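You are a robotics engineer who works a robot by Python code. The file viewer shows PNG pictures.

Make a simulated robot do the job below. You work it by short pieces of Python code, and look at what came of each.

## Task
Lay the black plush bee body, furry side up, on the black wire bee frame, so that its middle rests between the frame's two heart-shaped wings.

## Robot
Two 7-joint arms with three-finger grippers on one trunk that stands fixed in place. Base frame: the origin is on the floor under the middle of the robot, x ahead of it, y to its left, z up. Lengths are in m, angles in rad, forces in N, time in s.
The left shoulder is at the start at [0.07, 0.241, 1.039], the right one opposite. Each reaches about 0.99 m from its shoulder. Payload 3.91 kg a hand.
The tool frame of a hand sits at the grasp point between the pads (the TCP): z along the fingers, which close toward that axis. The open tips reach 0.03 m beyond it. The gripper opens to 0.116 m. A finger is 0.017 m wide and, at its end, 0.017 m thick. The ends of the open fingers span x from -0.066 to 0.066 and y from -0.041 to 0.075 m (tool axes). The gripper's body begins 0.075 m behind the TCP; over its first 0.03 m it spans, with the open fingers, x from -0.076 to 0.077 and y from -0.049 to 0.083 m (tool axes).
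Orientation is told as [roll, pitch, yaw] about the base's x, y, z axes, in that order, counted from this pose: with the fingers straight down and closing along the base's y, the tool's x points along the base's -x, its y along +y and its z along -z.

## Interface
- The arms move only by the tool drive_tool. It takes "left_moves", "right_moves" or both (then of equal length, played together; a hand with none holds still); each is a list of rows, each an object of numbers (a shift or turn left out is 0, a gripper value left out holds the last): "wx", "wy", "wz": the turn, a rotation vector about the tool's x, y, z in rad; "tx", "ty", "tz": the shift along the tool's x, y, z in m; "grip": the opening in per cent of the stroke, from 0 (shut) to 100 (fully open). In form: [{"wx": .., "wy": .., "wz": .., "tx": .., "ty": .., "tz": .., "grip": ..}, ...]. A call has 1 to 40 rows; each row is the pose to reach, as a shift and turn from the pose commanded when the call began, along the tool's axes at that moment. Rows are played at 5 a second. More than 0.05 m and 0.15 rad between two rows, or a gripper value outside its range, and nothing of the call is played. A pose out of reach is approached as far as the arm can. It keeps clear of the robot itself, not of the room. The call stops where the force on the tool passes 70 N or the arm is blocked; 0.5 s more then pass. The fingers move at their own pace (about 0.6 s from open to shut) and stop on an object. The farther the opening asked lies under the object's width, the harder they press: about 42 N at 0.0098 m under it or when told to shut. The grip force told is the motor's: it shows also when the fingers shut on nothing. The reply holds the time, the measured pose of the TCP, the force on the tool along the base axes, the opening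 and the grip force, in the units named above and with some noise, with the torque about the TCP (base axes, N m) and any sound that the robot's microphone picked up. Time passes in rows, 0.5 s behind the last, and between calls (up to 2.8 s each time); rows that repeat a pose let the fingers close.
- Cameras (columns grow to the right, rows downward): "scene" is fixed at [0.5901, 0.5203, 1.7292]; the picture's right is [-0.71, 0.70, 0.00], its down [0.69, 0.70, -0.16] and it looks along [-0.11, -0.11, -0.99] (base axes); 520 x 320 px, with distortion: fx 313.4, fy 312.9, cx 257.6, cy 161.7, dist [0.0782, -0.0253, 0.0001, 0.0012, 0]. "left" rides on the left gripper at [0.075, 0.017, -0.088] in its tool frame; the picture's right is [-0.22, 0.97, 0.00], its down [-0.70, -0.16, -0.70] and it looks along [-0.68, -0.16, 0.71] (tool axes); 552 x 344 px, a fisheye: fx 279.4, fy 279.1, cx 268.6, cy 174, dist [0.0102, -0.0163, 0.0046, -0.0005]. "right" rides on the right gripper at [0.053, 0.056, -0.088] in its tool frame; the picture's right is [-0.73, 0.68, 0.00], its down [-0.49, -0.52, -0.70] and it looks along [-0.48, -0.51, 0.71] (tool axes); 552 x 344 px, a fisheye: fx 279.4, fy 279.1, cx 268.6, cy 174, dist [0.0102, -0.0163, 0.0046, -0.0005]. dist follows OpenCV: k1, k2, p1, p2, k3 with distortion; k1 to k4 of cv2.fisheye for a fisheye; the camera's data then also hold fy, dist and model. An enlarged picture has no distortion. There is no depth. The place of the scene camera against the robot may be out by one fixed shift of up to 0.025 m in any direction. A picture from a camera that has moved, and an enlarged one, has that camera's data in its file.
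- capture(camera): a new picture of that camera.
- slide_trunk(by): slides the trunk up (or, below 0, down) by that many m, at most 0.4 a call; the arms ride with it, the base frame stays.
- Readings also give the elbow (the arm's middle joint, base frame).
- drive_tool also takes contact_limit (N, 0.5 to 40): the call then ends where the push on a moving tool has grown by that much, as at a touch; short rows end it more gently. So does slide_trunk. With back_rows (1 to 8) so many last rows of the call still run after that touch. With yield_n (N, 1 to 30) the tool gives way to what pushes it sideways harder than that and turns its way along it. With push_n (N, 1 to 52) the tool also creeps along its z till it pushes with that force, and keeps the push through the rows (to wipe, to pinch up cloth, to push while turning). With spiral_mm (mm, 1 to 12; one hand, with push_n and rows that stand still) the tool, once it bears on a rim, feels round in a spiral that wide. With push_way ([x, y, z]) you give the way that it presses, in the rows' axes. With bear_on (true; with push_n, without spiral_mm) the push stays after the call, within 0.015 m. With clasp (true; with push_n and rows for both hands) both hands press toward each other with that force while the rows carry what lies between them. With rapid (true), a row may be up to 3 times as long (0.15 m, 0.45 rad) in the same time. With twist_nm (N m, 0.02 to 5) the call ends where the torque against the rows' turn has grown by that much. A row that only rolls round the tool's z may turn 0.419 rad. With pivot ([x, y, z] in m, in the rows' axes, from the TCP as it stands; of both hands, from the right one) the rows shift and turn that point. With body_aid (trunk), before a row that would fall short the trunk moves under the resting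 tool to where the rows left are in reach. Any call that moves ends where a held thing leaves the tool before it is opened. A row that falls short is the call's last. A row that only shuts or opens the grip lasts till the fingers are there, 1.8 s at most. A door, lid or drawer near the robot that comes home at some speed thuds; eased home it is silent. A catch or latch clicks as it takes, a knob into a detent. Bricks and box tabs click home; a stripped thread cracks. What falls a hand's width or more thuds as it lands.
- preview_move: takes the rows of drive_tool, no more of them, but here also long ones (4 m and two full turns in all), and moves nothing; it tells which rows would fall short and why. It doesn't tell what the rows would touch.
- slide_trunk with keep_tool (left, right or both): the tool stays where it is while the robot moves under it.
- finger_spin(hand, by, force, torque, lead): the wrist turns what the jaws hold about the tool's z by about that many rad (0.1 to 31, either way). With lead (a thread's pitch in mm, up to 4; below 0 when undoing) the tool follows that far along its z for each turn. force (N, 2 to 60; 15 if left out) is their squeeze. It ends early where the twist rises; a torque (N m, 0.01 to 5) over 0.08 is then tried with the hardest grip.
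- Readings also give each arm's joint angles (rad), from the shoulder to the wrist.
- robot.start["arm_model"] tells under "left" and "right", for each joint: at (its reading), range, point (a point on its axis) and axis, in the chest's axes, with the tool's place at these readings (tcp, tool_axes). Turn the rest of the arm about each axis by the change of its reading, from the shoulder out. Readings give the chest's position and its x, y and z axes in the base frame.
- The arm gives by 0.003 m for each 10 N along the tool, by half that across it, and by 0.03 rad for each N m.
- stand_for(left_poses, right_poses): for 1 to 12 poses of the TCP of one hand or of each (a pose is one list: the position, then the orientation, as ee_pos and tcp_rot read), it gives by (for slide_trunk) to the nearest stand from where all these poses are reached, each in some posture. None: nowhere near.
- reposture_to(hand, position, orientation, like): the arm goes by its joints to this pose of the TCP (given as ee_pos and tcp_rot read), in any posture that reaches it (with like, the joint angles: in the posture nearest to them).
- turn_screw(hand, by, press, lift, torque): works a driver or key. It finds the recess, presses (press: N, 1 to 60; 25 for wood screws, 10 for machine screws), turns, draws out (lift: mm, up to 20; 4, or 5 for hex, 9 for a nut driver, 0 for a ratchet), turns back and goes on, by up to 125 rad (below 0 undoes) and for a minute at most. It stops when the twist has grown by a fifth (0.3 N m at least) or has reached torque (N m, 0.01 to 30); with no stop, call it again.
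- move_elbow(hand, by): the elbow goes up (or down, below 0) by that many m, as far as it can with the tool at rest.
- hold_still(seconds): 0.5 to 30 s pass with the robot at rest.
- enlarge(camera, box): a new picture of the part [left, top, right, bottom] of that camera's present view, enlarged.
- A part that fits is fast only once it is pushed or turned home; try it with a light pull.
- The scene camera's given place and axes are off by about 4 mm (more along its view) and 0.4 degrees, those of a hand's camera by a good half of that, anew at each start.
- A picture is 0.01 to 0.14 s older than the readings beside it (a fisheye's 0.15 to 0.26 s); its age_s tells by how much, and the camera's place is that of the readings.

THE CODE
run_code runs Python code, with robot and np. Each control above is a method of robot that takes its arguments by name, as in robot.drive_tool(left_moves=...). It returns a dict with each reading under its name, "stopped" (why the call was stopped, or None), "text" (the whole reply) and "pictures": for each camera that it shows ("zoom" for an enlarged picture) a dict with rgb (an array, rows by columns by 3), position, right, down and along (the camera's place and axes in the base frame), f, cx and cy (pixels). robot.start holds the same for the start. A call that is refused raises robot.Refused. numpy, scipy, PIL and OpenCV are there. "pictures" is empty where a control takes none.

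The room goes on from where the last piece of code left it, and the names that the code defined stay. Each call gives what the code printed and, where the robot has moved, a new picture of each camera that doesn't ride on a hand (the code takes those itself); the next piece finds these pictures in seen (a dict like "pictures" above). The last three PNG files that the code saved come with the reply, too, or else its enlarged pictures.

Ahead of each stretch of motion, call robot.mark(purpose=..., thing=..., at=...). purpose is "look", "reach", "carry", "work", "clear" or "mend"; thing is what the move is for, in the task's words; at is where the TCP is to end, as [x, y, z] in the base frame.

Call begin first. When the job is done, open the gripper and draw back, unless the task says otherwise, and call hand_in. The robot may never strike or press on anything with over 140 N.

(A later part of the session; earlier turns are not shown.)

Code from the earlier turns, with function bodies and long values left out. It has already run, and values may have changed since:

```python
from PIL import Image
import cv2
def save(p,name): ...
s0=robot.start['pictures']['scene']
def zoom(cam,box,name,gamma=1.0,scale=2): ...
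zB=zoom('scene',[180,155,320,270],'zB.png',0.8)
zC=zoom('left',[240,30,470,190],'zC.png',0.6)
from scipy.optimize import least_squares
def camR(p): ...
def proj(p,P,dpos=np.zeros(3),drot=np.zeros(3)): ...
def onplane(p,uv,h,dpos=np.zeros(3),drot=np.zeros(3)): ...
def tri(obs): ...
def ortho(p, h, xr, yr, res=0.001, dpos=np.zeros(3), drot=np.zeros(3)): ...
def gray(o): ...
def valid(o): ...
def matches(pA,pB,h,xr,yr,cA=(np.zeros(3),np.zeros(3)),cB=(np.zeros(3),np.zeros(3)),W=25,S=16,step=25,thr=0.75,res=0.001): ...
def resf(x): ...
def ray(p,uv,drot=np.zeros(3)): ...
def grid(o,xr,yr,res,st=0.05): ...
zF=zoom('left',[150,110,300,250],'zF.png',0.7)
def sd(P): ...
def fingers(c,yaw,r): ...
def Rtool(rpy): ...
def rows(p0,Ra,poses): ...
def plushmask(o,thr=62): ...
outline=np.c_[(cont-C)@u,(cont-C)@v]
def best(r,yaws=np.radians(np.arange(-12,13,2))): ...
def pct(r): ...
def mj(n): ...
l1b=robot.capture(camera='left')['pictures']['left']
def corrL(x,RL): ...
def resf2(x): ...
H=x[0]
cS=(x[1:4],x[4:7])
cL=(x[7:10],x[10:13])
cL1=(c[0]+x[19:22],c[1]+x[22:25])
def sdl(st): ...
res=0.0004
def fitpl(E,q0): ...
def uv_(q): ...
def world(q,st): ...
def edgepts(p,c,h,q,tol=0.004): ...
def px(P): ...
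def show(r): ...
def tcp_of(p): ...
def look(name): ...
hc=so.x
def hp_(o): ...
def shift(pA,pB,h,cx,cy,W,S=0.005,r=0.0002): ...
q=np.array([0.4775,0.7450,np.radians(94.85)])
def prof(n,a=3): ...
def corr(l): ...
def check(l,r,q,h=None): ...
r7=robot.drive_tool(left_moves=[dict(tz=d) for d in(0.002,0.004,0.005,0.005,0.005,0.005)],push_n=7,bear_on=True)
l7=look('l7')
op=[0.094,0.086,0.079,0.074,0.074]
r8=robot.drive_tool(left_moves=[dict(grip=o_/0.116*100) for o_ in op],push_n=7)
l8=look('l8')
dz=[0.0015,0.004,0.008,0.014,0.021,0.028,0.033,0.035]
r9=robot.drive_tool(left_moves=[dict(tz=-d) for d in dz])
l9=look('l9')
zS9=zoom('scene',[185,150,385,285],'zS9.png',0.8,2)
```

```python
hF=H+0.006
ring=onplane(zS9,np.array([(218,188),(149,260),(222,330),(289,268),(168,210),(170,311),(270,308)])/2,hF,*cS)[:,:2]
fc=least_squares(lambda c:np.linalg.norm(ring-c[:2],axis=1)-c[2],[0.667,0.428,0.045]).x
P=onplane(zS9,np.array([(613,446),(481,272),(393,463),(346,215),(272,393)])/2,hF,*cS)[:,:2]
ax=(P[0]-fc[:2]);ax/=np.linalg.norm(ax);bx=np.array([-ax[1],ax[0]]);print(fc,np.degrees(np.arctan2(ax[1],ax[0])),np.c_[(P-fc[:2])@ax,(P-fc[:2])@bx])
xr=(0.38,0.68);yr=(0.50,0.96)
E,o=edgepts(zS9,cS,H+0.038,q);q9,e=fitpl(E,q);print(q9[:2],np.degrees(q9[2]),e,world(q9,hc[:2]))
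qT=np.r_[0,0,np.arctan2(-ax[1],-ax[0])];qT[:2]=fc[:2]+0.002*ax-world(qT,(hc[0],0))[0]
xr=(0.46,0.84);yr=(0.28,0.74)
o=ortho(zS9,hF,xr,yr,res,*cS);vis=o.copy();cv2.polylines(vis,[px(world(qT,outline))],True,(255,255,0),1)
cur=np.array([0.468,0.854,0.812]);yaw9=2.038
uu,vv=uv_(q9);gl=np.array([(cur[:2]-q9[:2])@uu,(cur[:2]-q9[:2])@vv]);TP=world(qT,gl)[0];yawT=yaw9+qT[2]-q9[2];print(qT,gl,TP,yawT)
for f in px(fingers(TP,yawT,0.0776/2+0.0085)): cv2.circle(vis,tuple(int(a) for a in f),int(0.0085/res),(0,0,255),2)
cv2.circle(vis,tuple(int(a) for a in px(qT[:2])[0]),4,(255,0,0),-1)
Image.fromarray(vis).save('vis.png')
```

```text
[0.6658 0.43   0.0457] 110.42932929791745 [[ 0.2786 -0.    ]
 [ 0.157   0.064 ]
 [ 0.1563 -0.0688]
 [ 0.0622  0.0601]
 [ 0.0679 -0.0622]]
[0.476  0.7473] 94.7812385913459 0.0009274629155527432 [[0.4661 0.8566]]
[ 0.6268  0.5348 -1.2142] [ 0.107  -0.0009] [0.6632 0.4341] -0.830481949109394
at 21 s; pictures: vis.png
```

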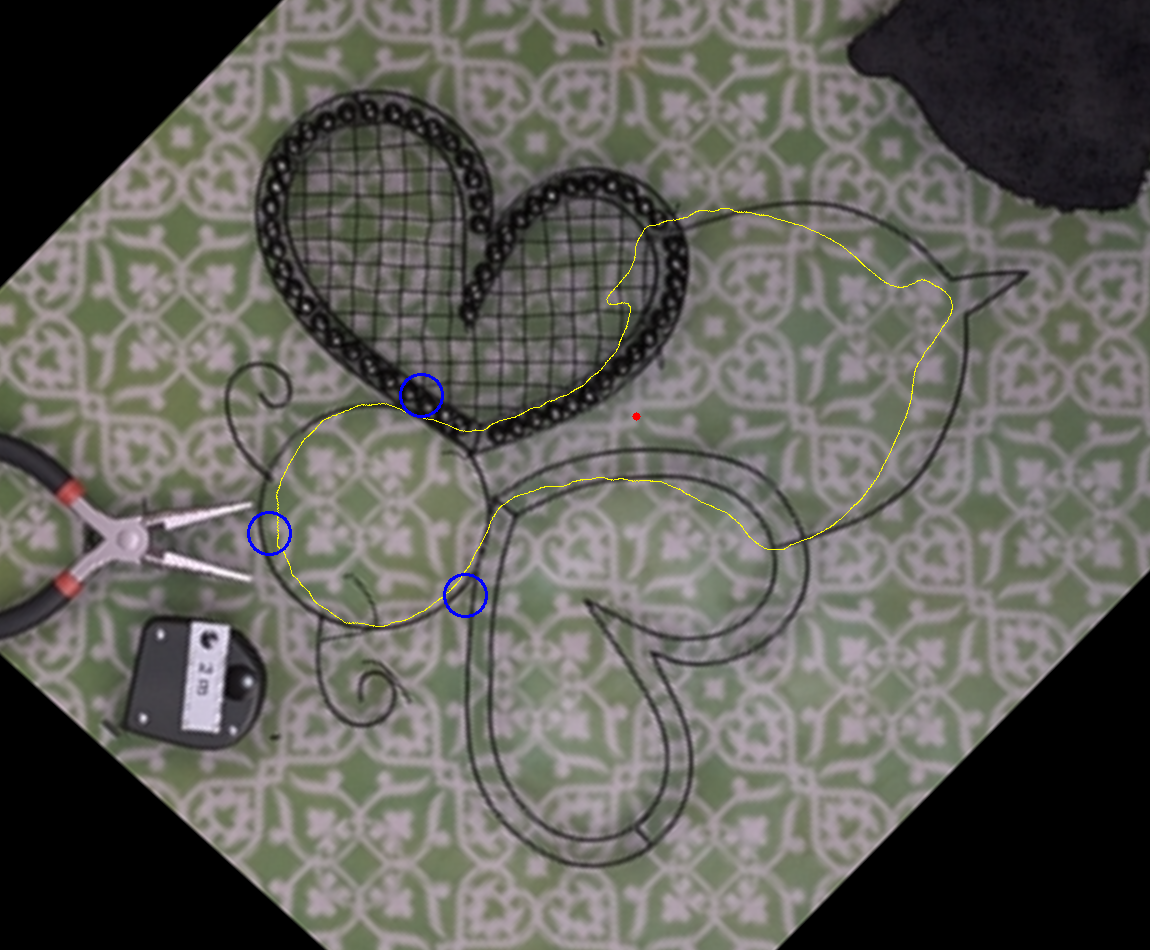

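```python
TP=TP-0.002*ax
tgt=np.r_[TP,0.803];curR=Rtool([0,0,yaw9])
robot.mark(purpose='carry',thing='black plush bee body',at=[float(TP[0]),float(TP[1]),0.789])
poses=[]
for k in prof(28,4):
    p=cur+(tgt-cur)*k;p[2]=cur[2]+(tgt[2]-cur[2])*k**4+0.012*np.sin(np.pi*k)
    poses.append((p,Rtool([0,0,yaw9+(yawT-yaw9)*k]),None))
rw=rows(cur,curR,poses);pv=robot.preview_move(left_moves=rw)['text'];print(pv)
if pv.startswith('every row'):
    r10=robot.drive_tool(left_moves=rw);show(r10);cmdP,cmdR=tgt,Rtool([0,0,yawT]);print(tgt,yawT)
    l10=look('l10')
    zS10=zoom('scene',[165,140,365,275],'zS10.png',0.8,2)
```

```text
every row is in reach
None
time: 27.4
left_ee_pos: [0.6652, 0.435, 0.8039]
left_tcp_rot: [-0.001, -0.004, -0.826]
left_ft_force: [0.7, 1.1, 0.4]
left_ft_torque: [-0.07, -0.01, 0.04]
left_opening: 0.0776
left_grasp_force: 16.3
left_joint angles: [2.262, 0.075, -0.393, 1.415, 0.614, -1.047, -1.07]
left_elbow: [0.372, 0.2828, 1.2493]
left joints allow a turn about the tool's z of: [2.967, -4.189]
[0.6639 0.4322 0.803 ] -0.830481949109394
tcp (array([0.6653, 0.4357, 0.8024]), array([ 0.0004, -0.0025, -0.8263]))
zS10.png {'position': array([0.5901, 0.5203, 1.7292]), 'right': array([-0.713 ,  0.7011,  0.    ]), 'down': array([ 0.6925,  0.7043, -0.1564]), 'along': array([-0.1097, -0.1116, -0.9877]), 'f': 750.2, 'cx': 242.9, 'cy': 51.9, 'age_s': 0.019} (321, 520, 3)
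at 27 s; pictures: scene, l10.png, zS10.png
```

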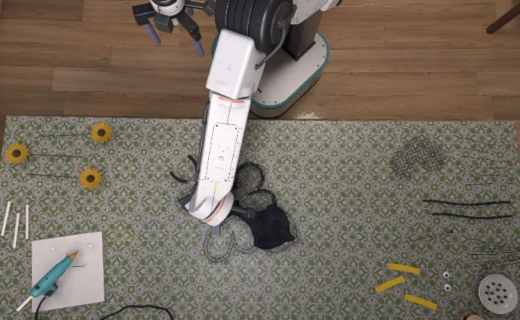

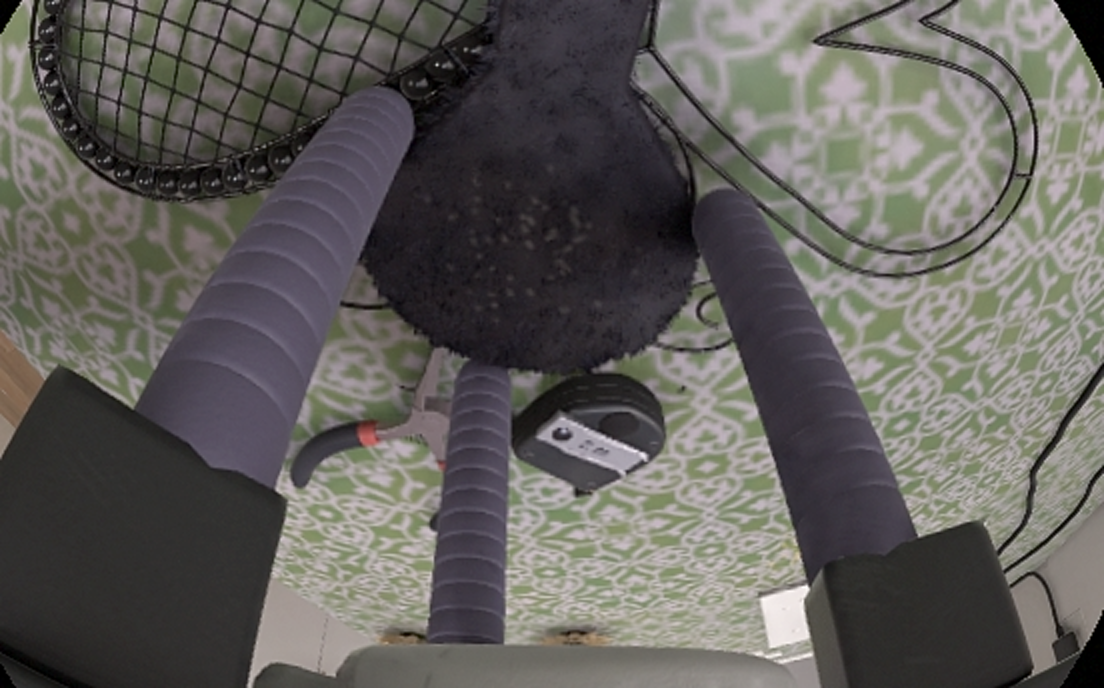

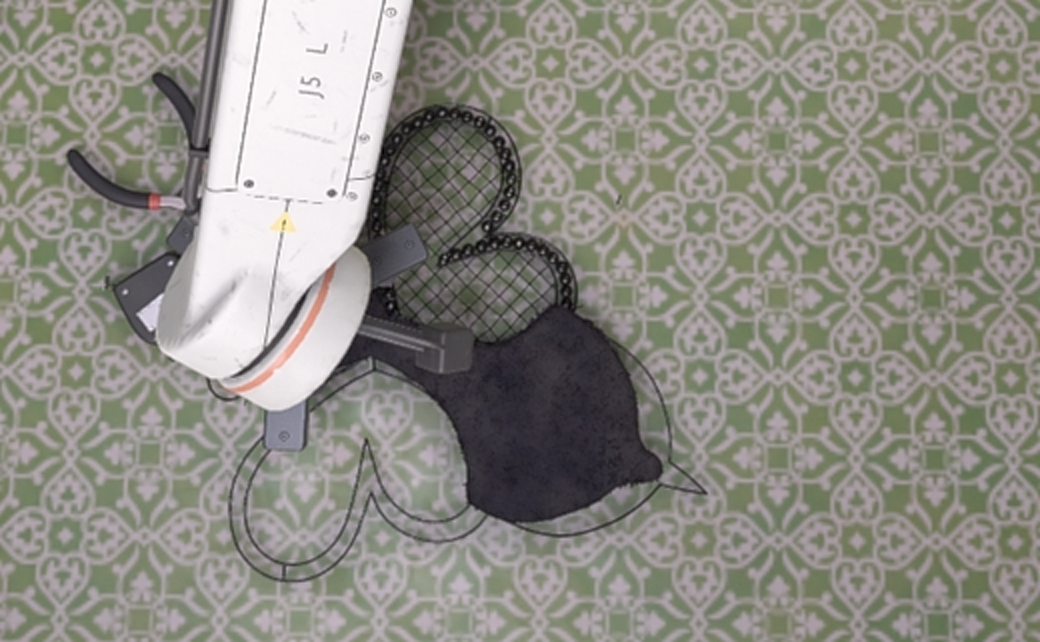

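```python
zs=[0.801,0.798,0.795,0.793,0.792,0.791,0.790,0.789,0.788,0.787,0.786,0.785]
trim=np.array([0,-0.0015,0])
poses=[(np.r_[cmdP[:2],z]+trim*min(1,(i+1)/2),cmdR,None) for i,z in enumerate(zs)]
r11=robot.drive_tool(left_moves=rows(cmdP,cmdR,poses),contact_limit=2.5);show(r11)
l11=look('l11')
zS11=zoom('scene',[165,140,365,275],'zS11.png',0.8,2)
zl11=zoom('left',[150,0,290,110],'zl11.png',0.6,1.5)
```

```text
stopped in row 5 (left hand): the force on the tool changed by as much as was asked; the commanded pose now lies on the row's line, as far along as the tool got
time: 28.8
left_ee_pos: [0.6649, 0.4317, 0.7974]
left_tcp_rot: [-0.001, -0.004, -0.824]
left_ft_force: [-0.3, -0.1, -0.7]
left_ft_torque: [-0.01, -0.03, 0.02]
left_opening: 0.0776
left_grasp_force: 15.4
left_joint angles: [2.25, 0.075, -0.387, 1.414, 0.613, -1.035, -1.07]
left_elbow: [0.3777, 0.2791, 1.2473]
left joints allow a turn about the tool's z of: [2.967, -4.189]
stopped in row 5 (left hand): the force on the tool changed by as much as was asked; the commanded pose now lies on the row's line, as far along as the tool got
tcp (array([0.666 , 0.4328, 0.7972]), array([-0.0011, -0.0027, -0.8243]))
zS11.png {'position': array([0.5901, 0.5203, 1.7292]), 'right': array([-0.713 ,  0.7011,  0.    ]), 'down': array([ 0.6925,  0.7043, -0.1564]), 'along': array([-0.1097, -0.1116, -0.9877]), 'f': 750.2, 'cx': 242.9, 'cy': 51.9, 'age_s': 0.028} (321, 520, 3)
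zl11.png {'position': array([0.6274, 0.4992, 0.8855]), 'right': array([ 0.8672,  0.498 , -0.0026]), 'down': array([ 0.3562, -0.6167,  0.7021]), 'along': array([ 0.3481, -0.6097, -0.7121]), 'f': 895.6, 'cx': 472.5, 'cy': 727.4, 'age_s': 0.197} (552, 552, 3)
at 29 s; pictures: scene, l11.png, zS11.png, zl11.png
```

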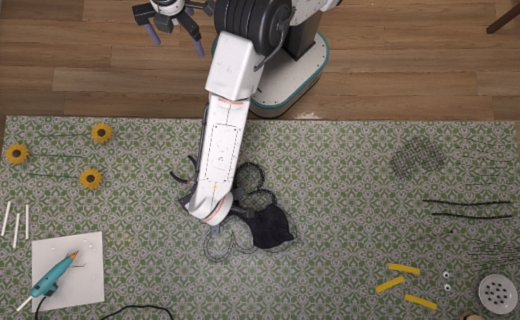

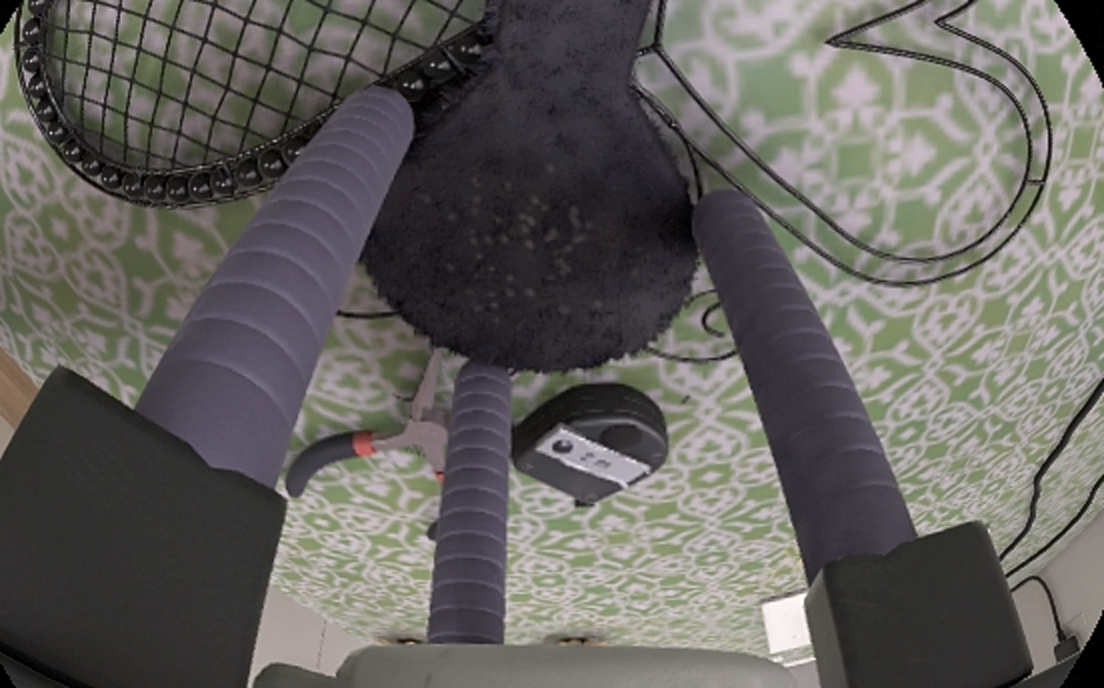

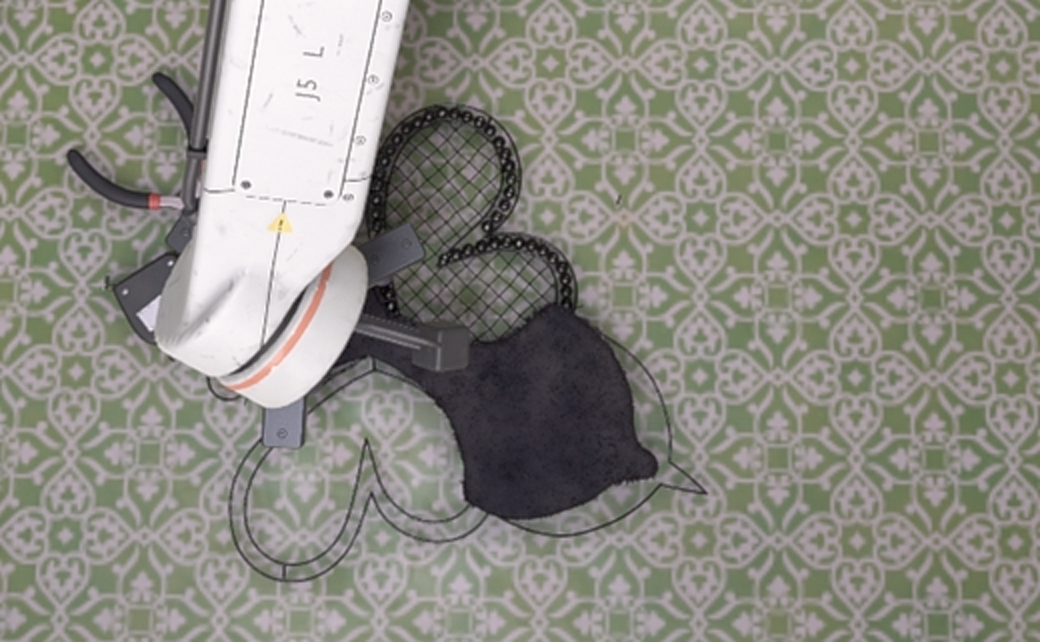

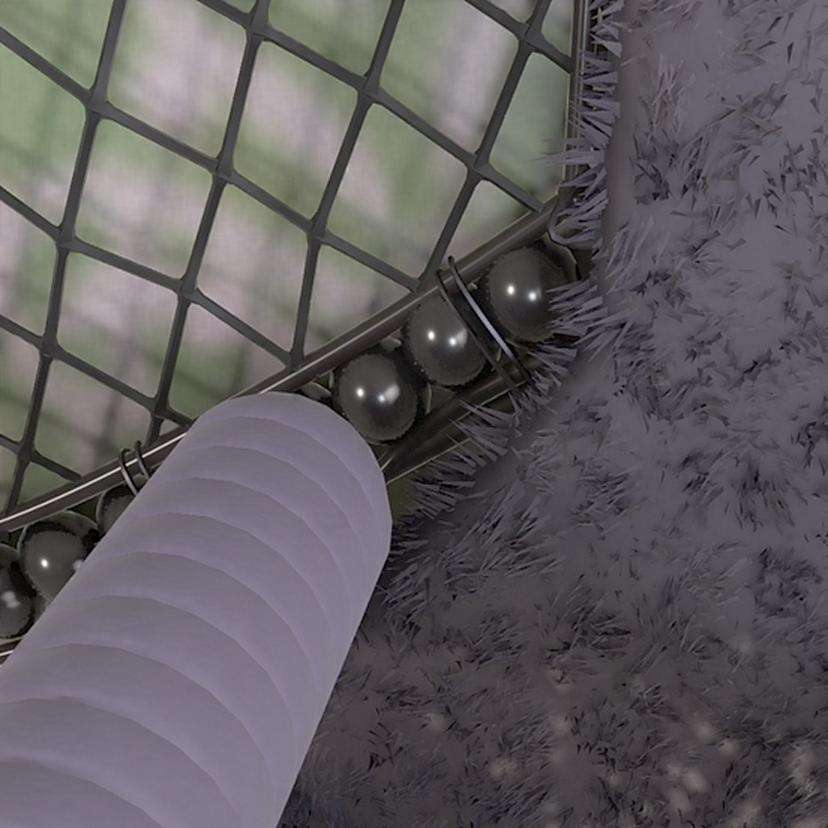

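```python
def flow(a,b,pts):
    ga,gb=[cv2.GaussianBlur(i['rgb'].astype(np.float32).mean(-1),(0,0),0.8) for i in(a,b)];out=[]
    for (cx,cy,W) in pts:
        A=cv2.resize(ga[cy-W:cy+W,cx-W:cx+W],None,fx=8,fy=8,interpolation=cv2.INTER_CUBIC);B=cv2.resize(gb[cy-W-4:cy+W+4,cx-W-4:cx+W+4],None,fx=8,fy=8,interpolation=cv2.INTER_CUBIC)
        c=cv2.matchTemplate(B,A,cv2.TM_CCOEFF_NORMED);i,j=np.unravel_index(c.argmax(),c.shape);out.append((j/8-4,i/8-4,round(float(c.max()),2)))
    return np.array(out)
pp=[(280,22,16),(262,110,25),(275,160,16),(205,100,12),(325,105,14)]
print(flow(l8,l9,pp),flow(l8,l10,pp),flow(l8,l11,pp),sep='\n')
# register the hand pictures to the cloth, then triangulate frame points
def reg(l,xr_,yr_):
    c0=corr(l);mm=matches(l,s0,H,xr_,yr_,cA=c0,cB=cS,W=14,S=8,step=10,thr=0.7)
    so=least_squares(lambda z:np.r_[(proj(s0,onplane(l,mm[:,0],H,c0[0]+z[:3],c0[1]+z[3:]),*cS)-mm[:,1]).ravel()/0.3,z[:3]/0.002,z[3:]/0.005],np.zeros(6),loss='soft_l1',x_scale=0.003);print(len(mm),so.x);return (c0[0]+so.x[:3],c0[1]+so.x[3:])
c11=reg(l11,(0.4,1.0),(0.15,0.6))
def tri2(obs):
    so=least_squares(lambda X:np.concatenate([proj(p,X,*c)-np.array(uv) for p,c,uv in obs]),[0.6,0.5,0.76]);return so.x,round(so.x[2]-H,4),np.round(so.fun,1)
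print('notch',tri2([(l11,c11,(826/2,43/2)),(zS11,cS,(366/2,438/2)),(zF,cL,(832/2,699/2))]))
print('notch outer',tri2([(l11,c11,(935/2,21/2)),(zS11,cS,(371/2,493/2)),(zF,cL,(946/2,733/2))]))
print('tip inner',tri2([(l11,c11,(658/2,46/2)),(zS11,cS,(374/2,370/2)),(zF,cL,(702/2,633/2))]))
print('strut',tri2([(l11,c11,(1046/2,182/2)),(zS11,cS,(284/2,580/2)),(zF,cL,(1000/2,888/2))]))
print('bead notch',tri2([(zS11,cS,(438/2,265/2)),(zF,cL,(533/2,442/2))]))
print('sting',tri2([(zS11,cS,(707/2,493/2)),(zC,cL,(438/2,703/2)),(l1b,cL1,(366/2,310/2))]))
xr=(0.46,0.84);yr=(0.28,0.74)
for hh in (0.008,0.012,0.016,0.02):
    A=hp_(ortho(l11,H+hh,(0.495,0.60),(0.378,0.43),0.0002,*c11));B=hp_(ortho(zB,H+hh,(0.49,0.605),(0.373,0.435),0.0002,*cS));c=cv2.matchTemplate(B,A,cv2.TM_CCOEFF_NORMED);print(hh,np.array(np.unravel_index(c.argmax(),c.shape))*0.0002-0.005,c.max())
```

```text
[[ 0.125  0.     0.96 ]
 [ 0.     0.     0.99 ]
 [-0.125 -0.125  0.91 ]
 [ 0.375  0.125  0.98 ]
 [-0.25   0.25   0.98 ]]
[[ 0.125  0.     0.82 ]
 [ 0.    -0.125  0.55 ]
 [-0.5   -0.125  0.72 ]
 [ 0.5   -0.125  0.82 ]
 [-2.125 -2.125  0.89 ]]
[[ 0.375  0.125  0.8  ]
 [ 0.    -0.125  0.58 ]
 [-0.5   -0.25   0.71 ]
 [ 0.625 -0.375  0.82 ]
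 [-1.875 -2.375  0.89 ]]
558 [-0.0004 -0.0013 -0.0005 -0.0012 -0.0008 -0.0006]
notch (array([0.6997, 0.5126, 0.7559]), np.float64(0.0073), array([ 1.4, -0.5, -0.9, -1. , -0.9, -0.7]))
notch outer (array([0.7209, 0.5398, 0.7555]), np.float64(0.0068), array([ 1.9,  0.1, -0.7, -1. , -0.7, -1.4]))
tip inner (array([0.6665, 0.4861, 0.7561]), np.float64(0.0075), array([ 0.6, -0.6, -0.5, -0.5, -0.6, -0. ]))
strut (array([0.7979, 0.5409, 0.7562]), np.float64(0.0076), array([ 0.6, -0.7, -0.7,  0.1, -0.5,  0. ]))
bead notch (array([0.5903, 0.4682, 0.7591]), np.float64(0.0104), array([ 0.1,  0.4, -0.1, -0. ]))
sting (array([0.5688, 0.6913, 0.7555]), np.float64(0.0068), array([-0.2,  0.1, -0.3, -1. , -0.2,  0.9]))
0.008 [-0.0018 -0.0002] 0.41514048
0.012 [-0.0048 -0.003 ] 0.18348913
0.016 [ 0.0016 -0.0046] 0.091867775
0.02 [-0.0012  0.0034] 0.030340813
at 29 s; pictures: none, as the robot has not moved
```

```python
r12=robot.drive_tool(left_moves=[dict(tz=d) for d in np.arange(0.0015,0.0125,0.0012)],contact_limit=4);show(r12)
l12=look('l12');print(flow(l11,l12,pp))
zS12=zoom('scene',[165,140,365,275],'zS12.png',0.8,2)
zl12=zoom('left',[150,0,290,110],'zl12.png',0.6,1.5)
```

```text
stopped in row 3 (left hand): the force on the tool changed by as much as was asked; the commanded pose now lies on the row's line, as far along as the tool got
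time: 29.9
left_ee_pos: [0.664, 0.4307, 0.7972]
left_tcp_rot: [-0.001, -0.002, -0.824]
left_ft_force: [-0.6, 0.2, 2.3]
left_ft_torque: [-0.02, 0.06, 0.03]
left_opening: 0.0776
left_grasp_force: 16.2
left_joint angles: [2.248, 0.075, -0.387, 1.414, 0.611, -1.035, -1.066]
left_elbow: [0.3751, 0.2812, 1.2473]
left joints allow a turn about the tool's z of: [2.967, -4.189]
stopped in row 3 (left hand): the force on the tool changed by as much as was asked; the commanded pose now lies on the row's line, as far along as the tool got
tcp (array([0.6666, 0.4318, 0.7973]), array([-0.0006, -0.0014, -0.8253]))
[[-0.25  -0.125  0.96 ]
 [ 0.     0.     0.98 ]
 [ 0.     0.     0.98 ]
 [ 0.     0.     1.   ]
 [ 0.     0.25   0.98 ]]
zS12.png {'position': array([0.5901, 0.5203, 1.7292]), 'right': array([-0.713 ,  0.7011,  0.    ]), 'down': array([ 0.6925,  0.7043, -0.1564]), 'along': array([-0.1097, -0.1116, -0.9877]), 'f': 750.2, 'cx': 242.9, 'cy': 51.9, 'age_s': 0.047} (321, 520, 3)
zl12.png {'position': array([0.6281, 0.4981, 0.8857]), 'right': array([ 0.8676,  0.4972, -0.0023]), 'down': array([ 0.356 , -0.6179,  0.7011]), 'along': array([ 0.3471, -0.6091, -0.713 ]), 'f': 895.6, 'cx': 472.5, 'cy': 727.4, 'age_s': 0.183} (552, 552, 3)
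at 30 s; pictures: scene, l12.png, zS12.png, zl12.png
```

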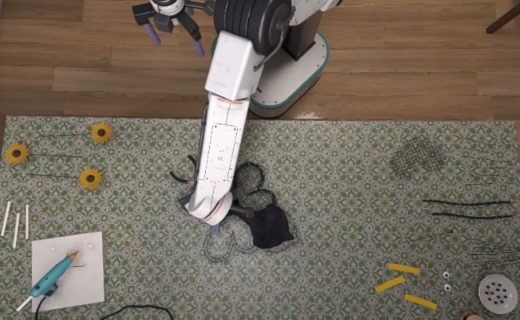

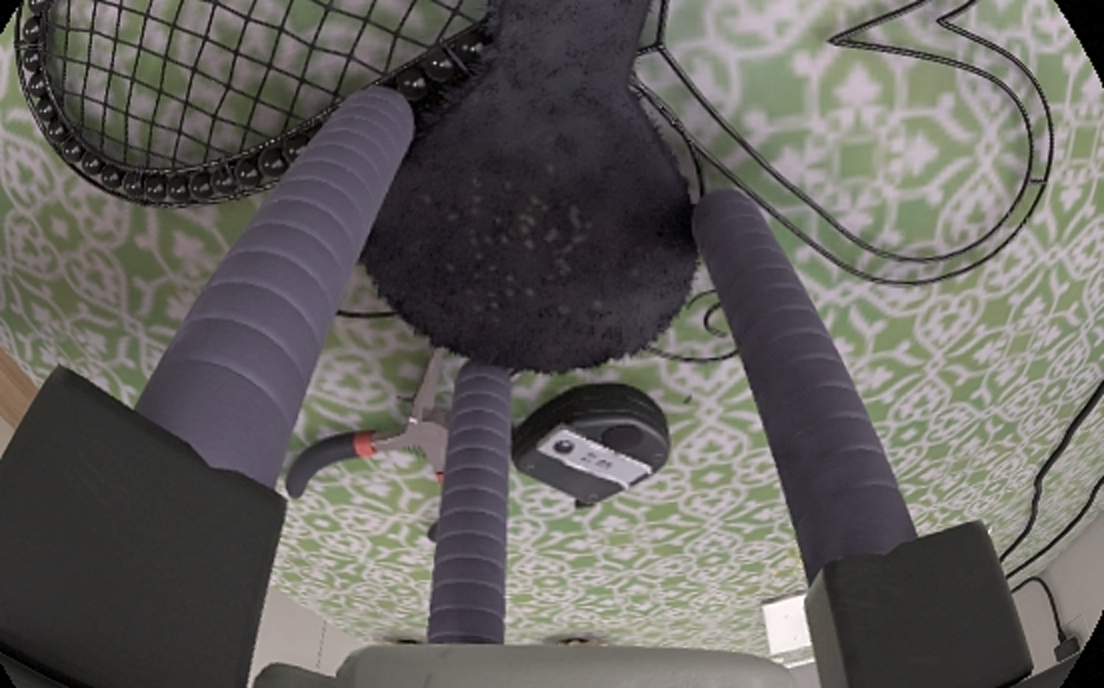

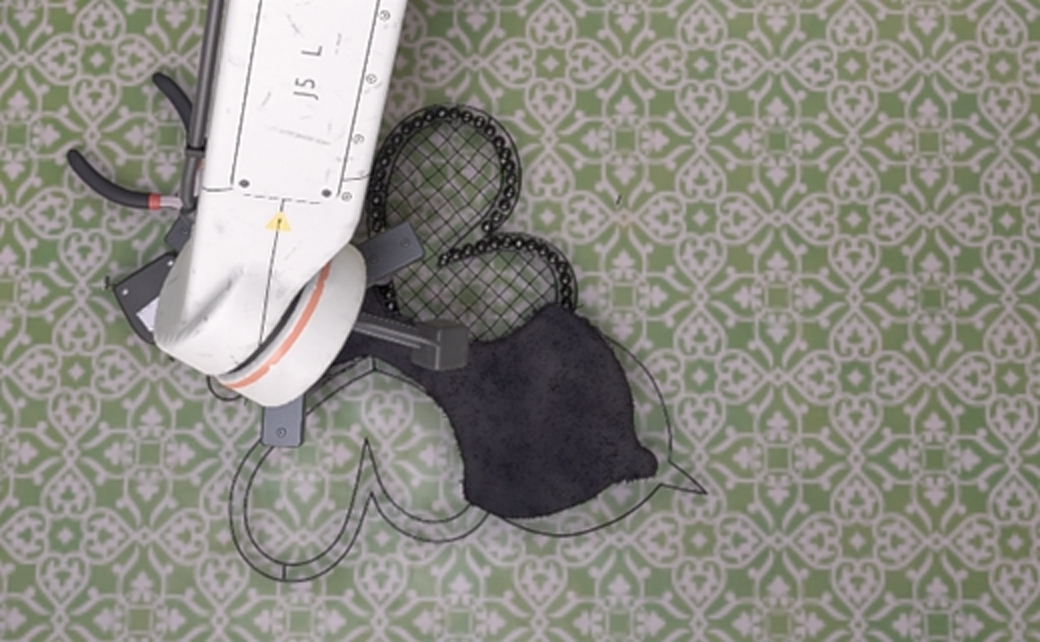

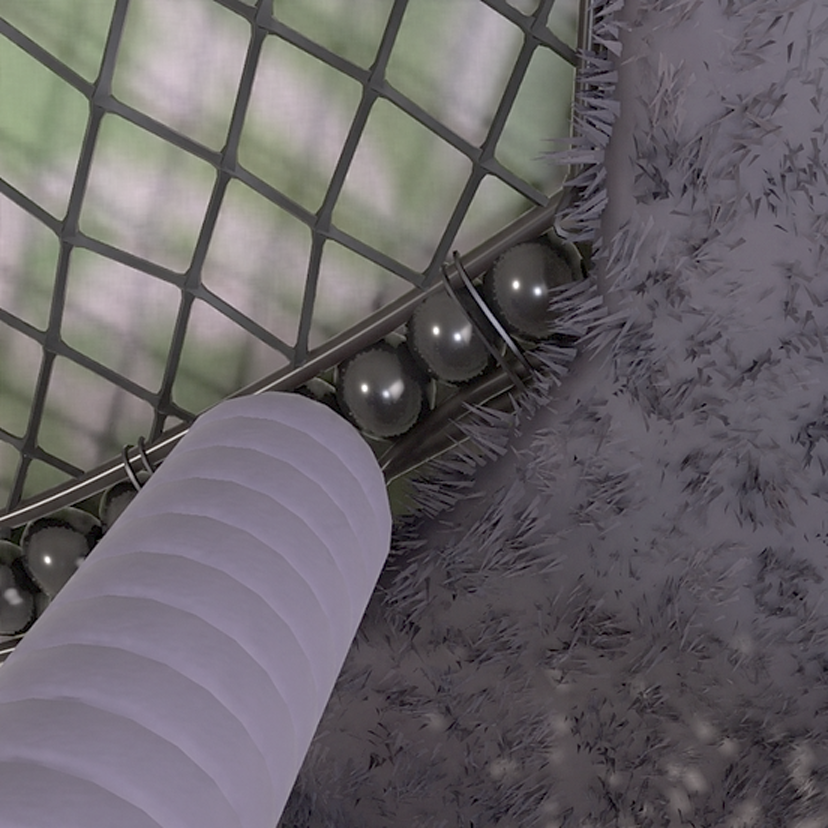

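```python
cur=np.array([0.665,0.4315,0.797]);end=np.array([0.52,0.61,0.96])
robot.mark(purpose='clear',thing='black plush bee body',at=[float(a) for a in end])
G=lambda o_:o_/0.116*100
poses=[(cur+[0,0,0.0015],cmdR,None),(cur+[0,0,0.002],cmdR,G(0.083)),(cur+[0,0,0.002],cmdR,G(0.092)),(cur+[0,0,0.0025],cmdR,G(0.095)),(cur+[0,0,0.007],cmdR,G(0.100)),(cur+[0,0,0.018],cmdR,G(0.108)),(cur+[0,0,0.036],cmdR,100)]
a=cur+[0,0,0.036];b=np.array([cur[0],cur[1],0.93])
for k in (0.12,0.25,0.38,0.51,0.63,0.74,0.84,0.92,0.975,1.0): poses.append(((1-k)**2*a+2*k*(1-k)*b+k*k*end,cmdR,100))
r13=robot.drive_tool(left_moves=rows(cur,cmdR,poses));show(r13)
l13=look('l13')
zS13=zoom('scene',[165,145,325,275],'zS13.png',0.7,2)
```

```text
None
time: 34.4
left_ee_pos: [0.5193, 0.6093, 0.9603]
left_tcp_rot: [-0.003, -0.003, -0.825]
left_ft_force: [0.4, 0.9, 0.0]
left_ft_torque: [0.0, -0.04, 0.01]
left_opening: 0.1157
left_grasp_force: 0.2
left_joint angles: [2.663, 0.271, -0.681, 1.52, 0.48, -1.281, -1.246]
left_elbow: [0.2548, 0.3608, 1.3383]
left joints allow a turn about the tool's z of: [2.443, -4.538]
tcp (array([0.5201, 0.6116, 0.9599]), array([-0.0013, -0.0031, -0.8292]))
zS13.png {'position': array([0.5901, 0.5203, 1.7292]), 'right': array([-0.713 ,  0.7011,  0.    ]), 'down': array([ 0.6925,  0.7043, -0.1564]), 'along': array([-0.1097, -0.1116, -0.9877]), 'f': 779.4, 'cx': 291.0, 'cy': 41.5, 'age_s': 0.032} (321, 520, 3)
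at 34 s; pictures: scene, l13.png, zS13.png
```

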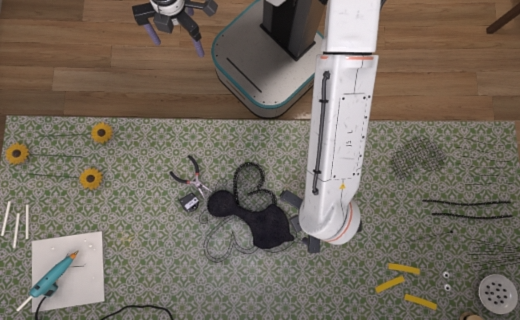

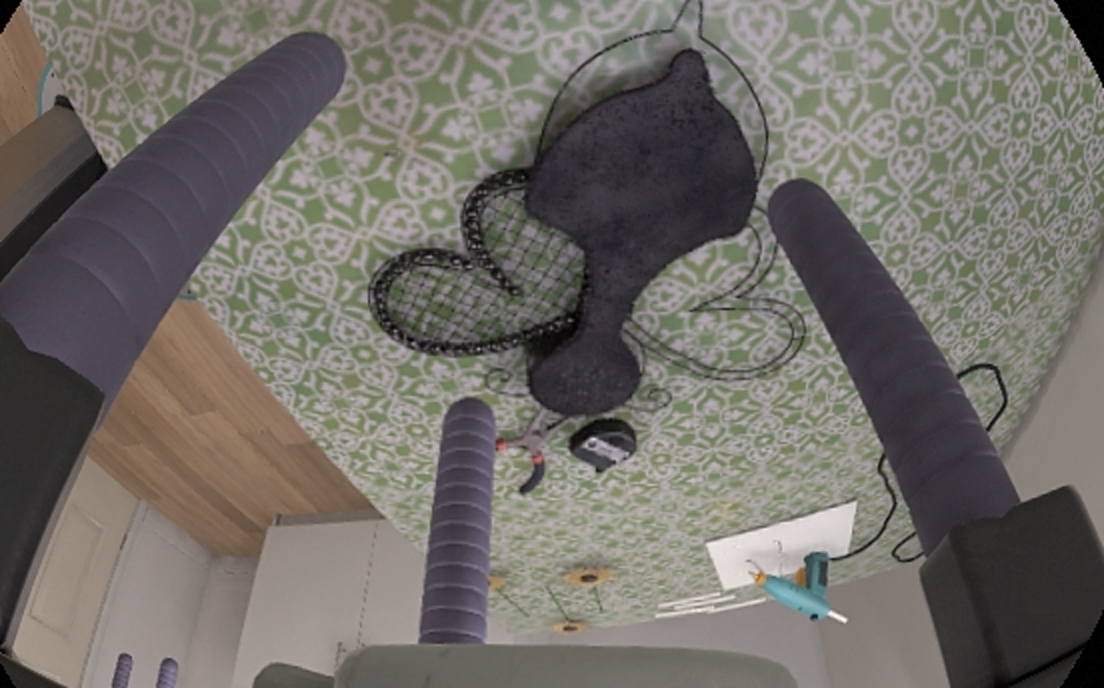

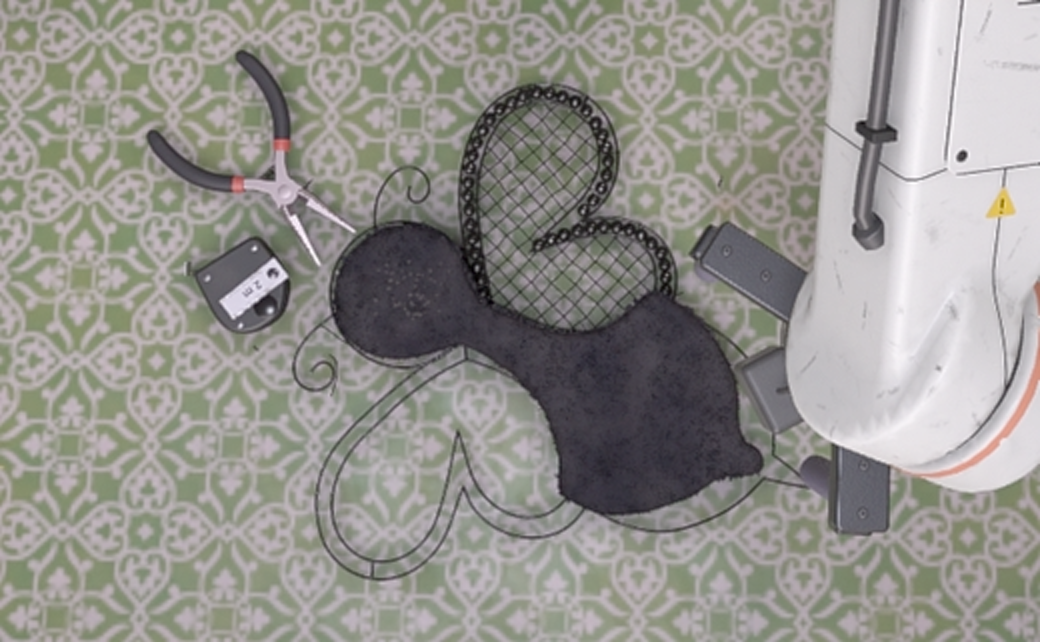

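```python
E,o=edgepts(zS13,cS,H+0.02,qT,0.005);qf,e=fitpl(E,qT)
print('middle along/across frame axis',(qf[:2]-fc[:2])@ax,(qf[:2]-fc[:2])@bx,'angle off',np.degrees(qf[2]-qT[2]),e)
sN=robot.capture(camera='scene')['pictures']['scene']
print(flow(s0,sN,[(186,172,12),(190,202,9),(248,175,11),(218,248,11),(400,277,16),(62,272,20)]))
zf=zoom('left',[170,5,420,225],'zf.png',0.7,1.8)
```

```text
middle along/across frame axis 0.10932451542095176 0.0008424975442695805 angle off -0.44508221077248744 0.0007961699058337973
[[0.   0.   1.  ]
 [0.   0.   1.  ]
 [0.   0.   0.99]
 [0.   0.   1.  ]
 [0.   0.   1.  ]
 [0.   0.   1.  ]]
zf.png {'position': array([0.4818, 0.6782, 1.0482]), 'right': array([ 0.8696,  0.4938, -0.0027]), 'down': array([ 0.3531, -0.6181,  0.7024]), 'along': array([ 0.3452, -0.6117, -0.7118]), 'f': 489.9, 'cx': 207.4, 'cy': 417.9, 'age_s': 0.201} (552, 552, 3)
at 34 s; pictures: zf.png
```

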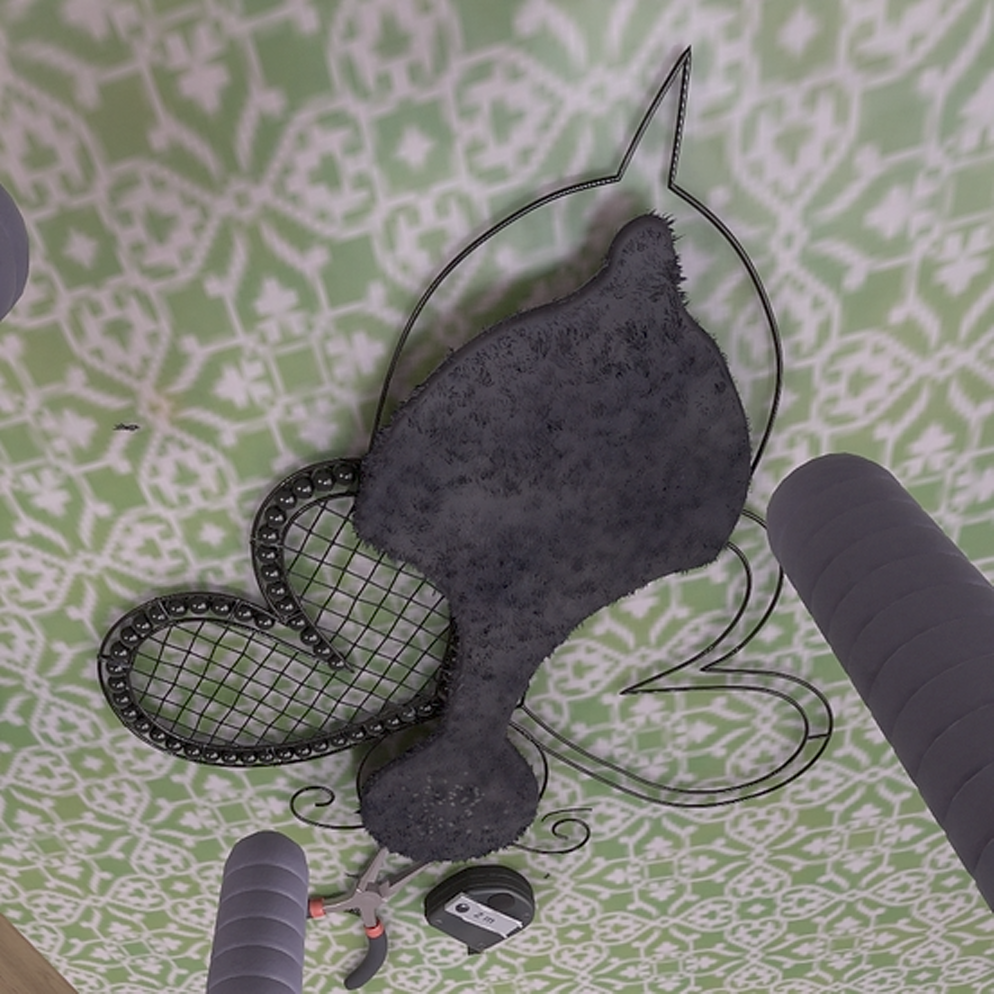

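Request:
hand_in()

```text
Handed in.
```

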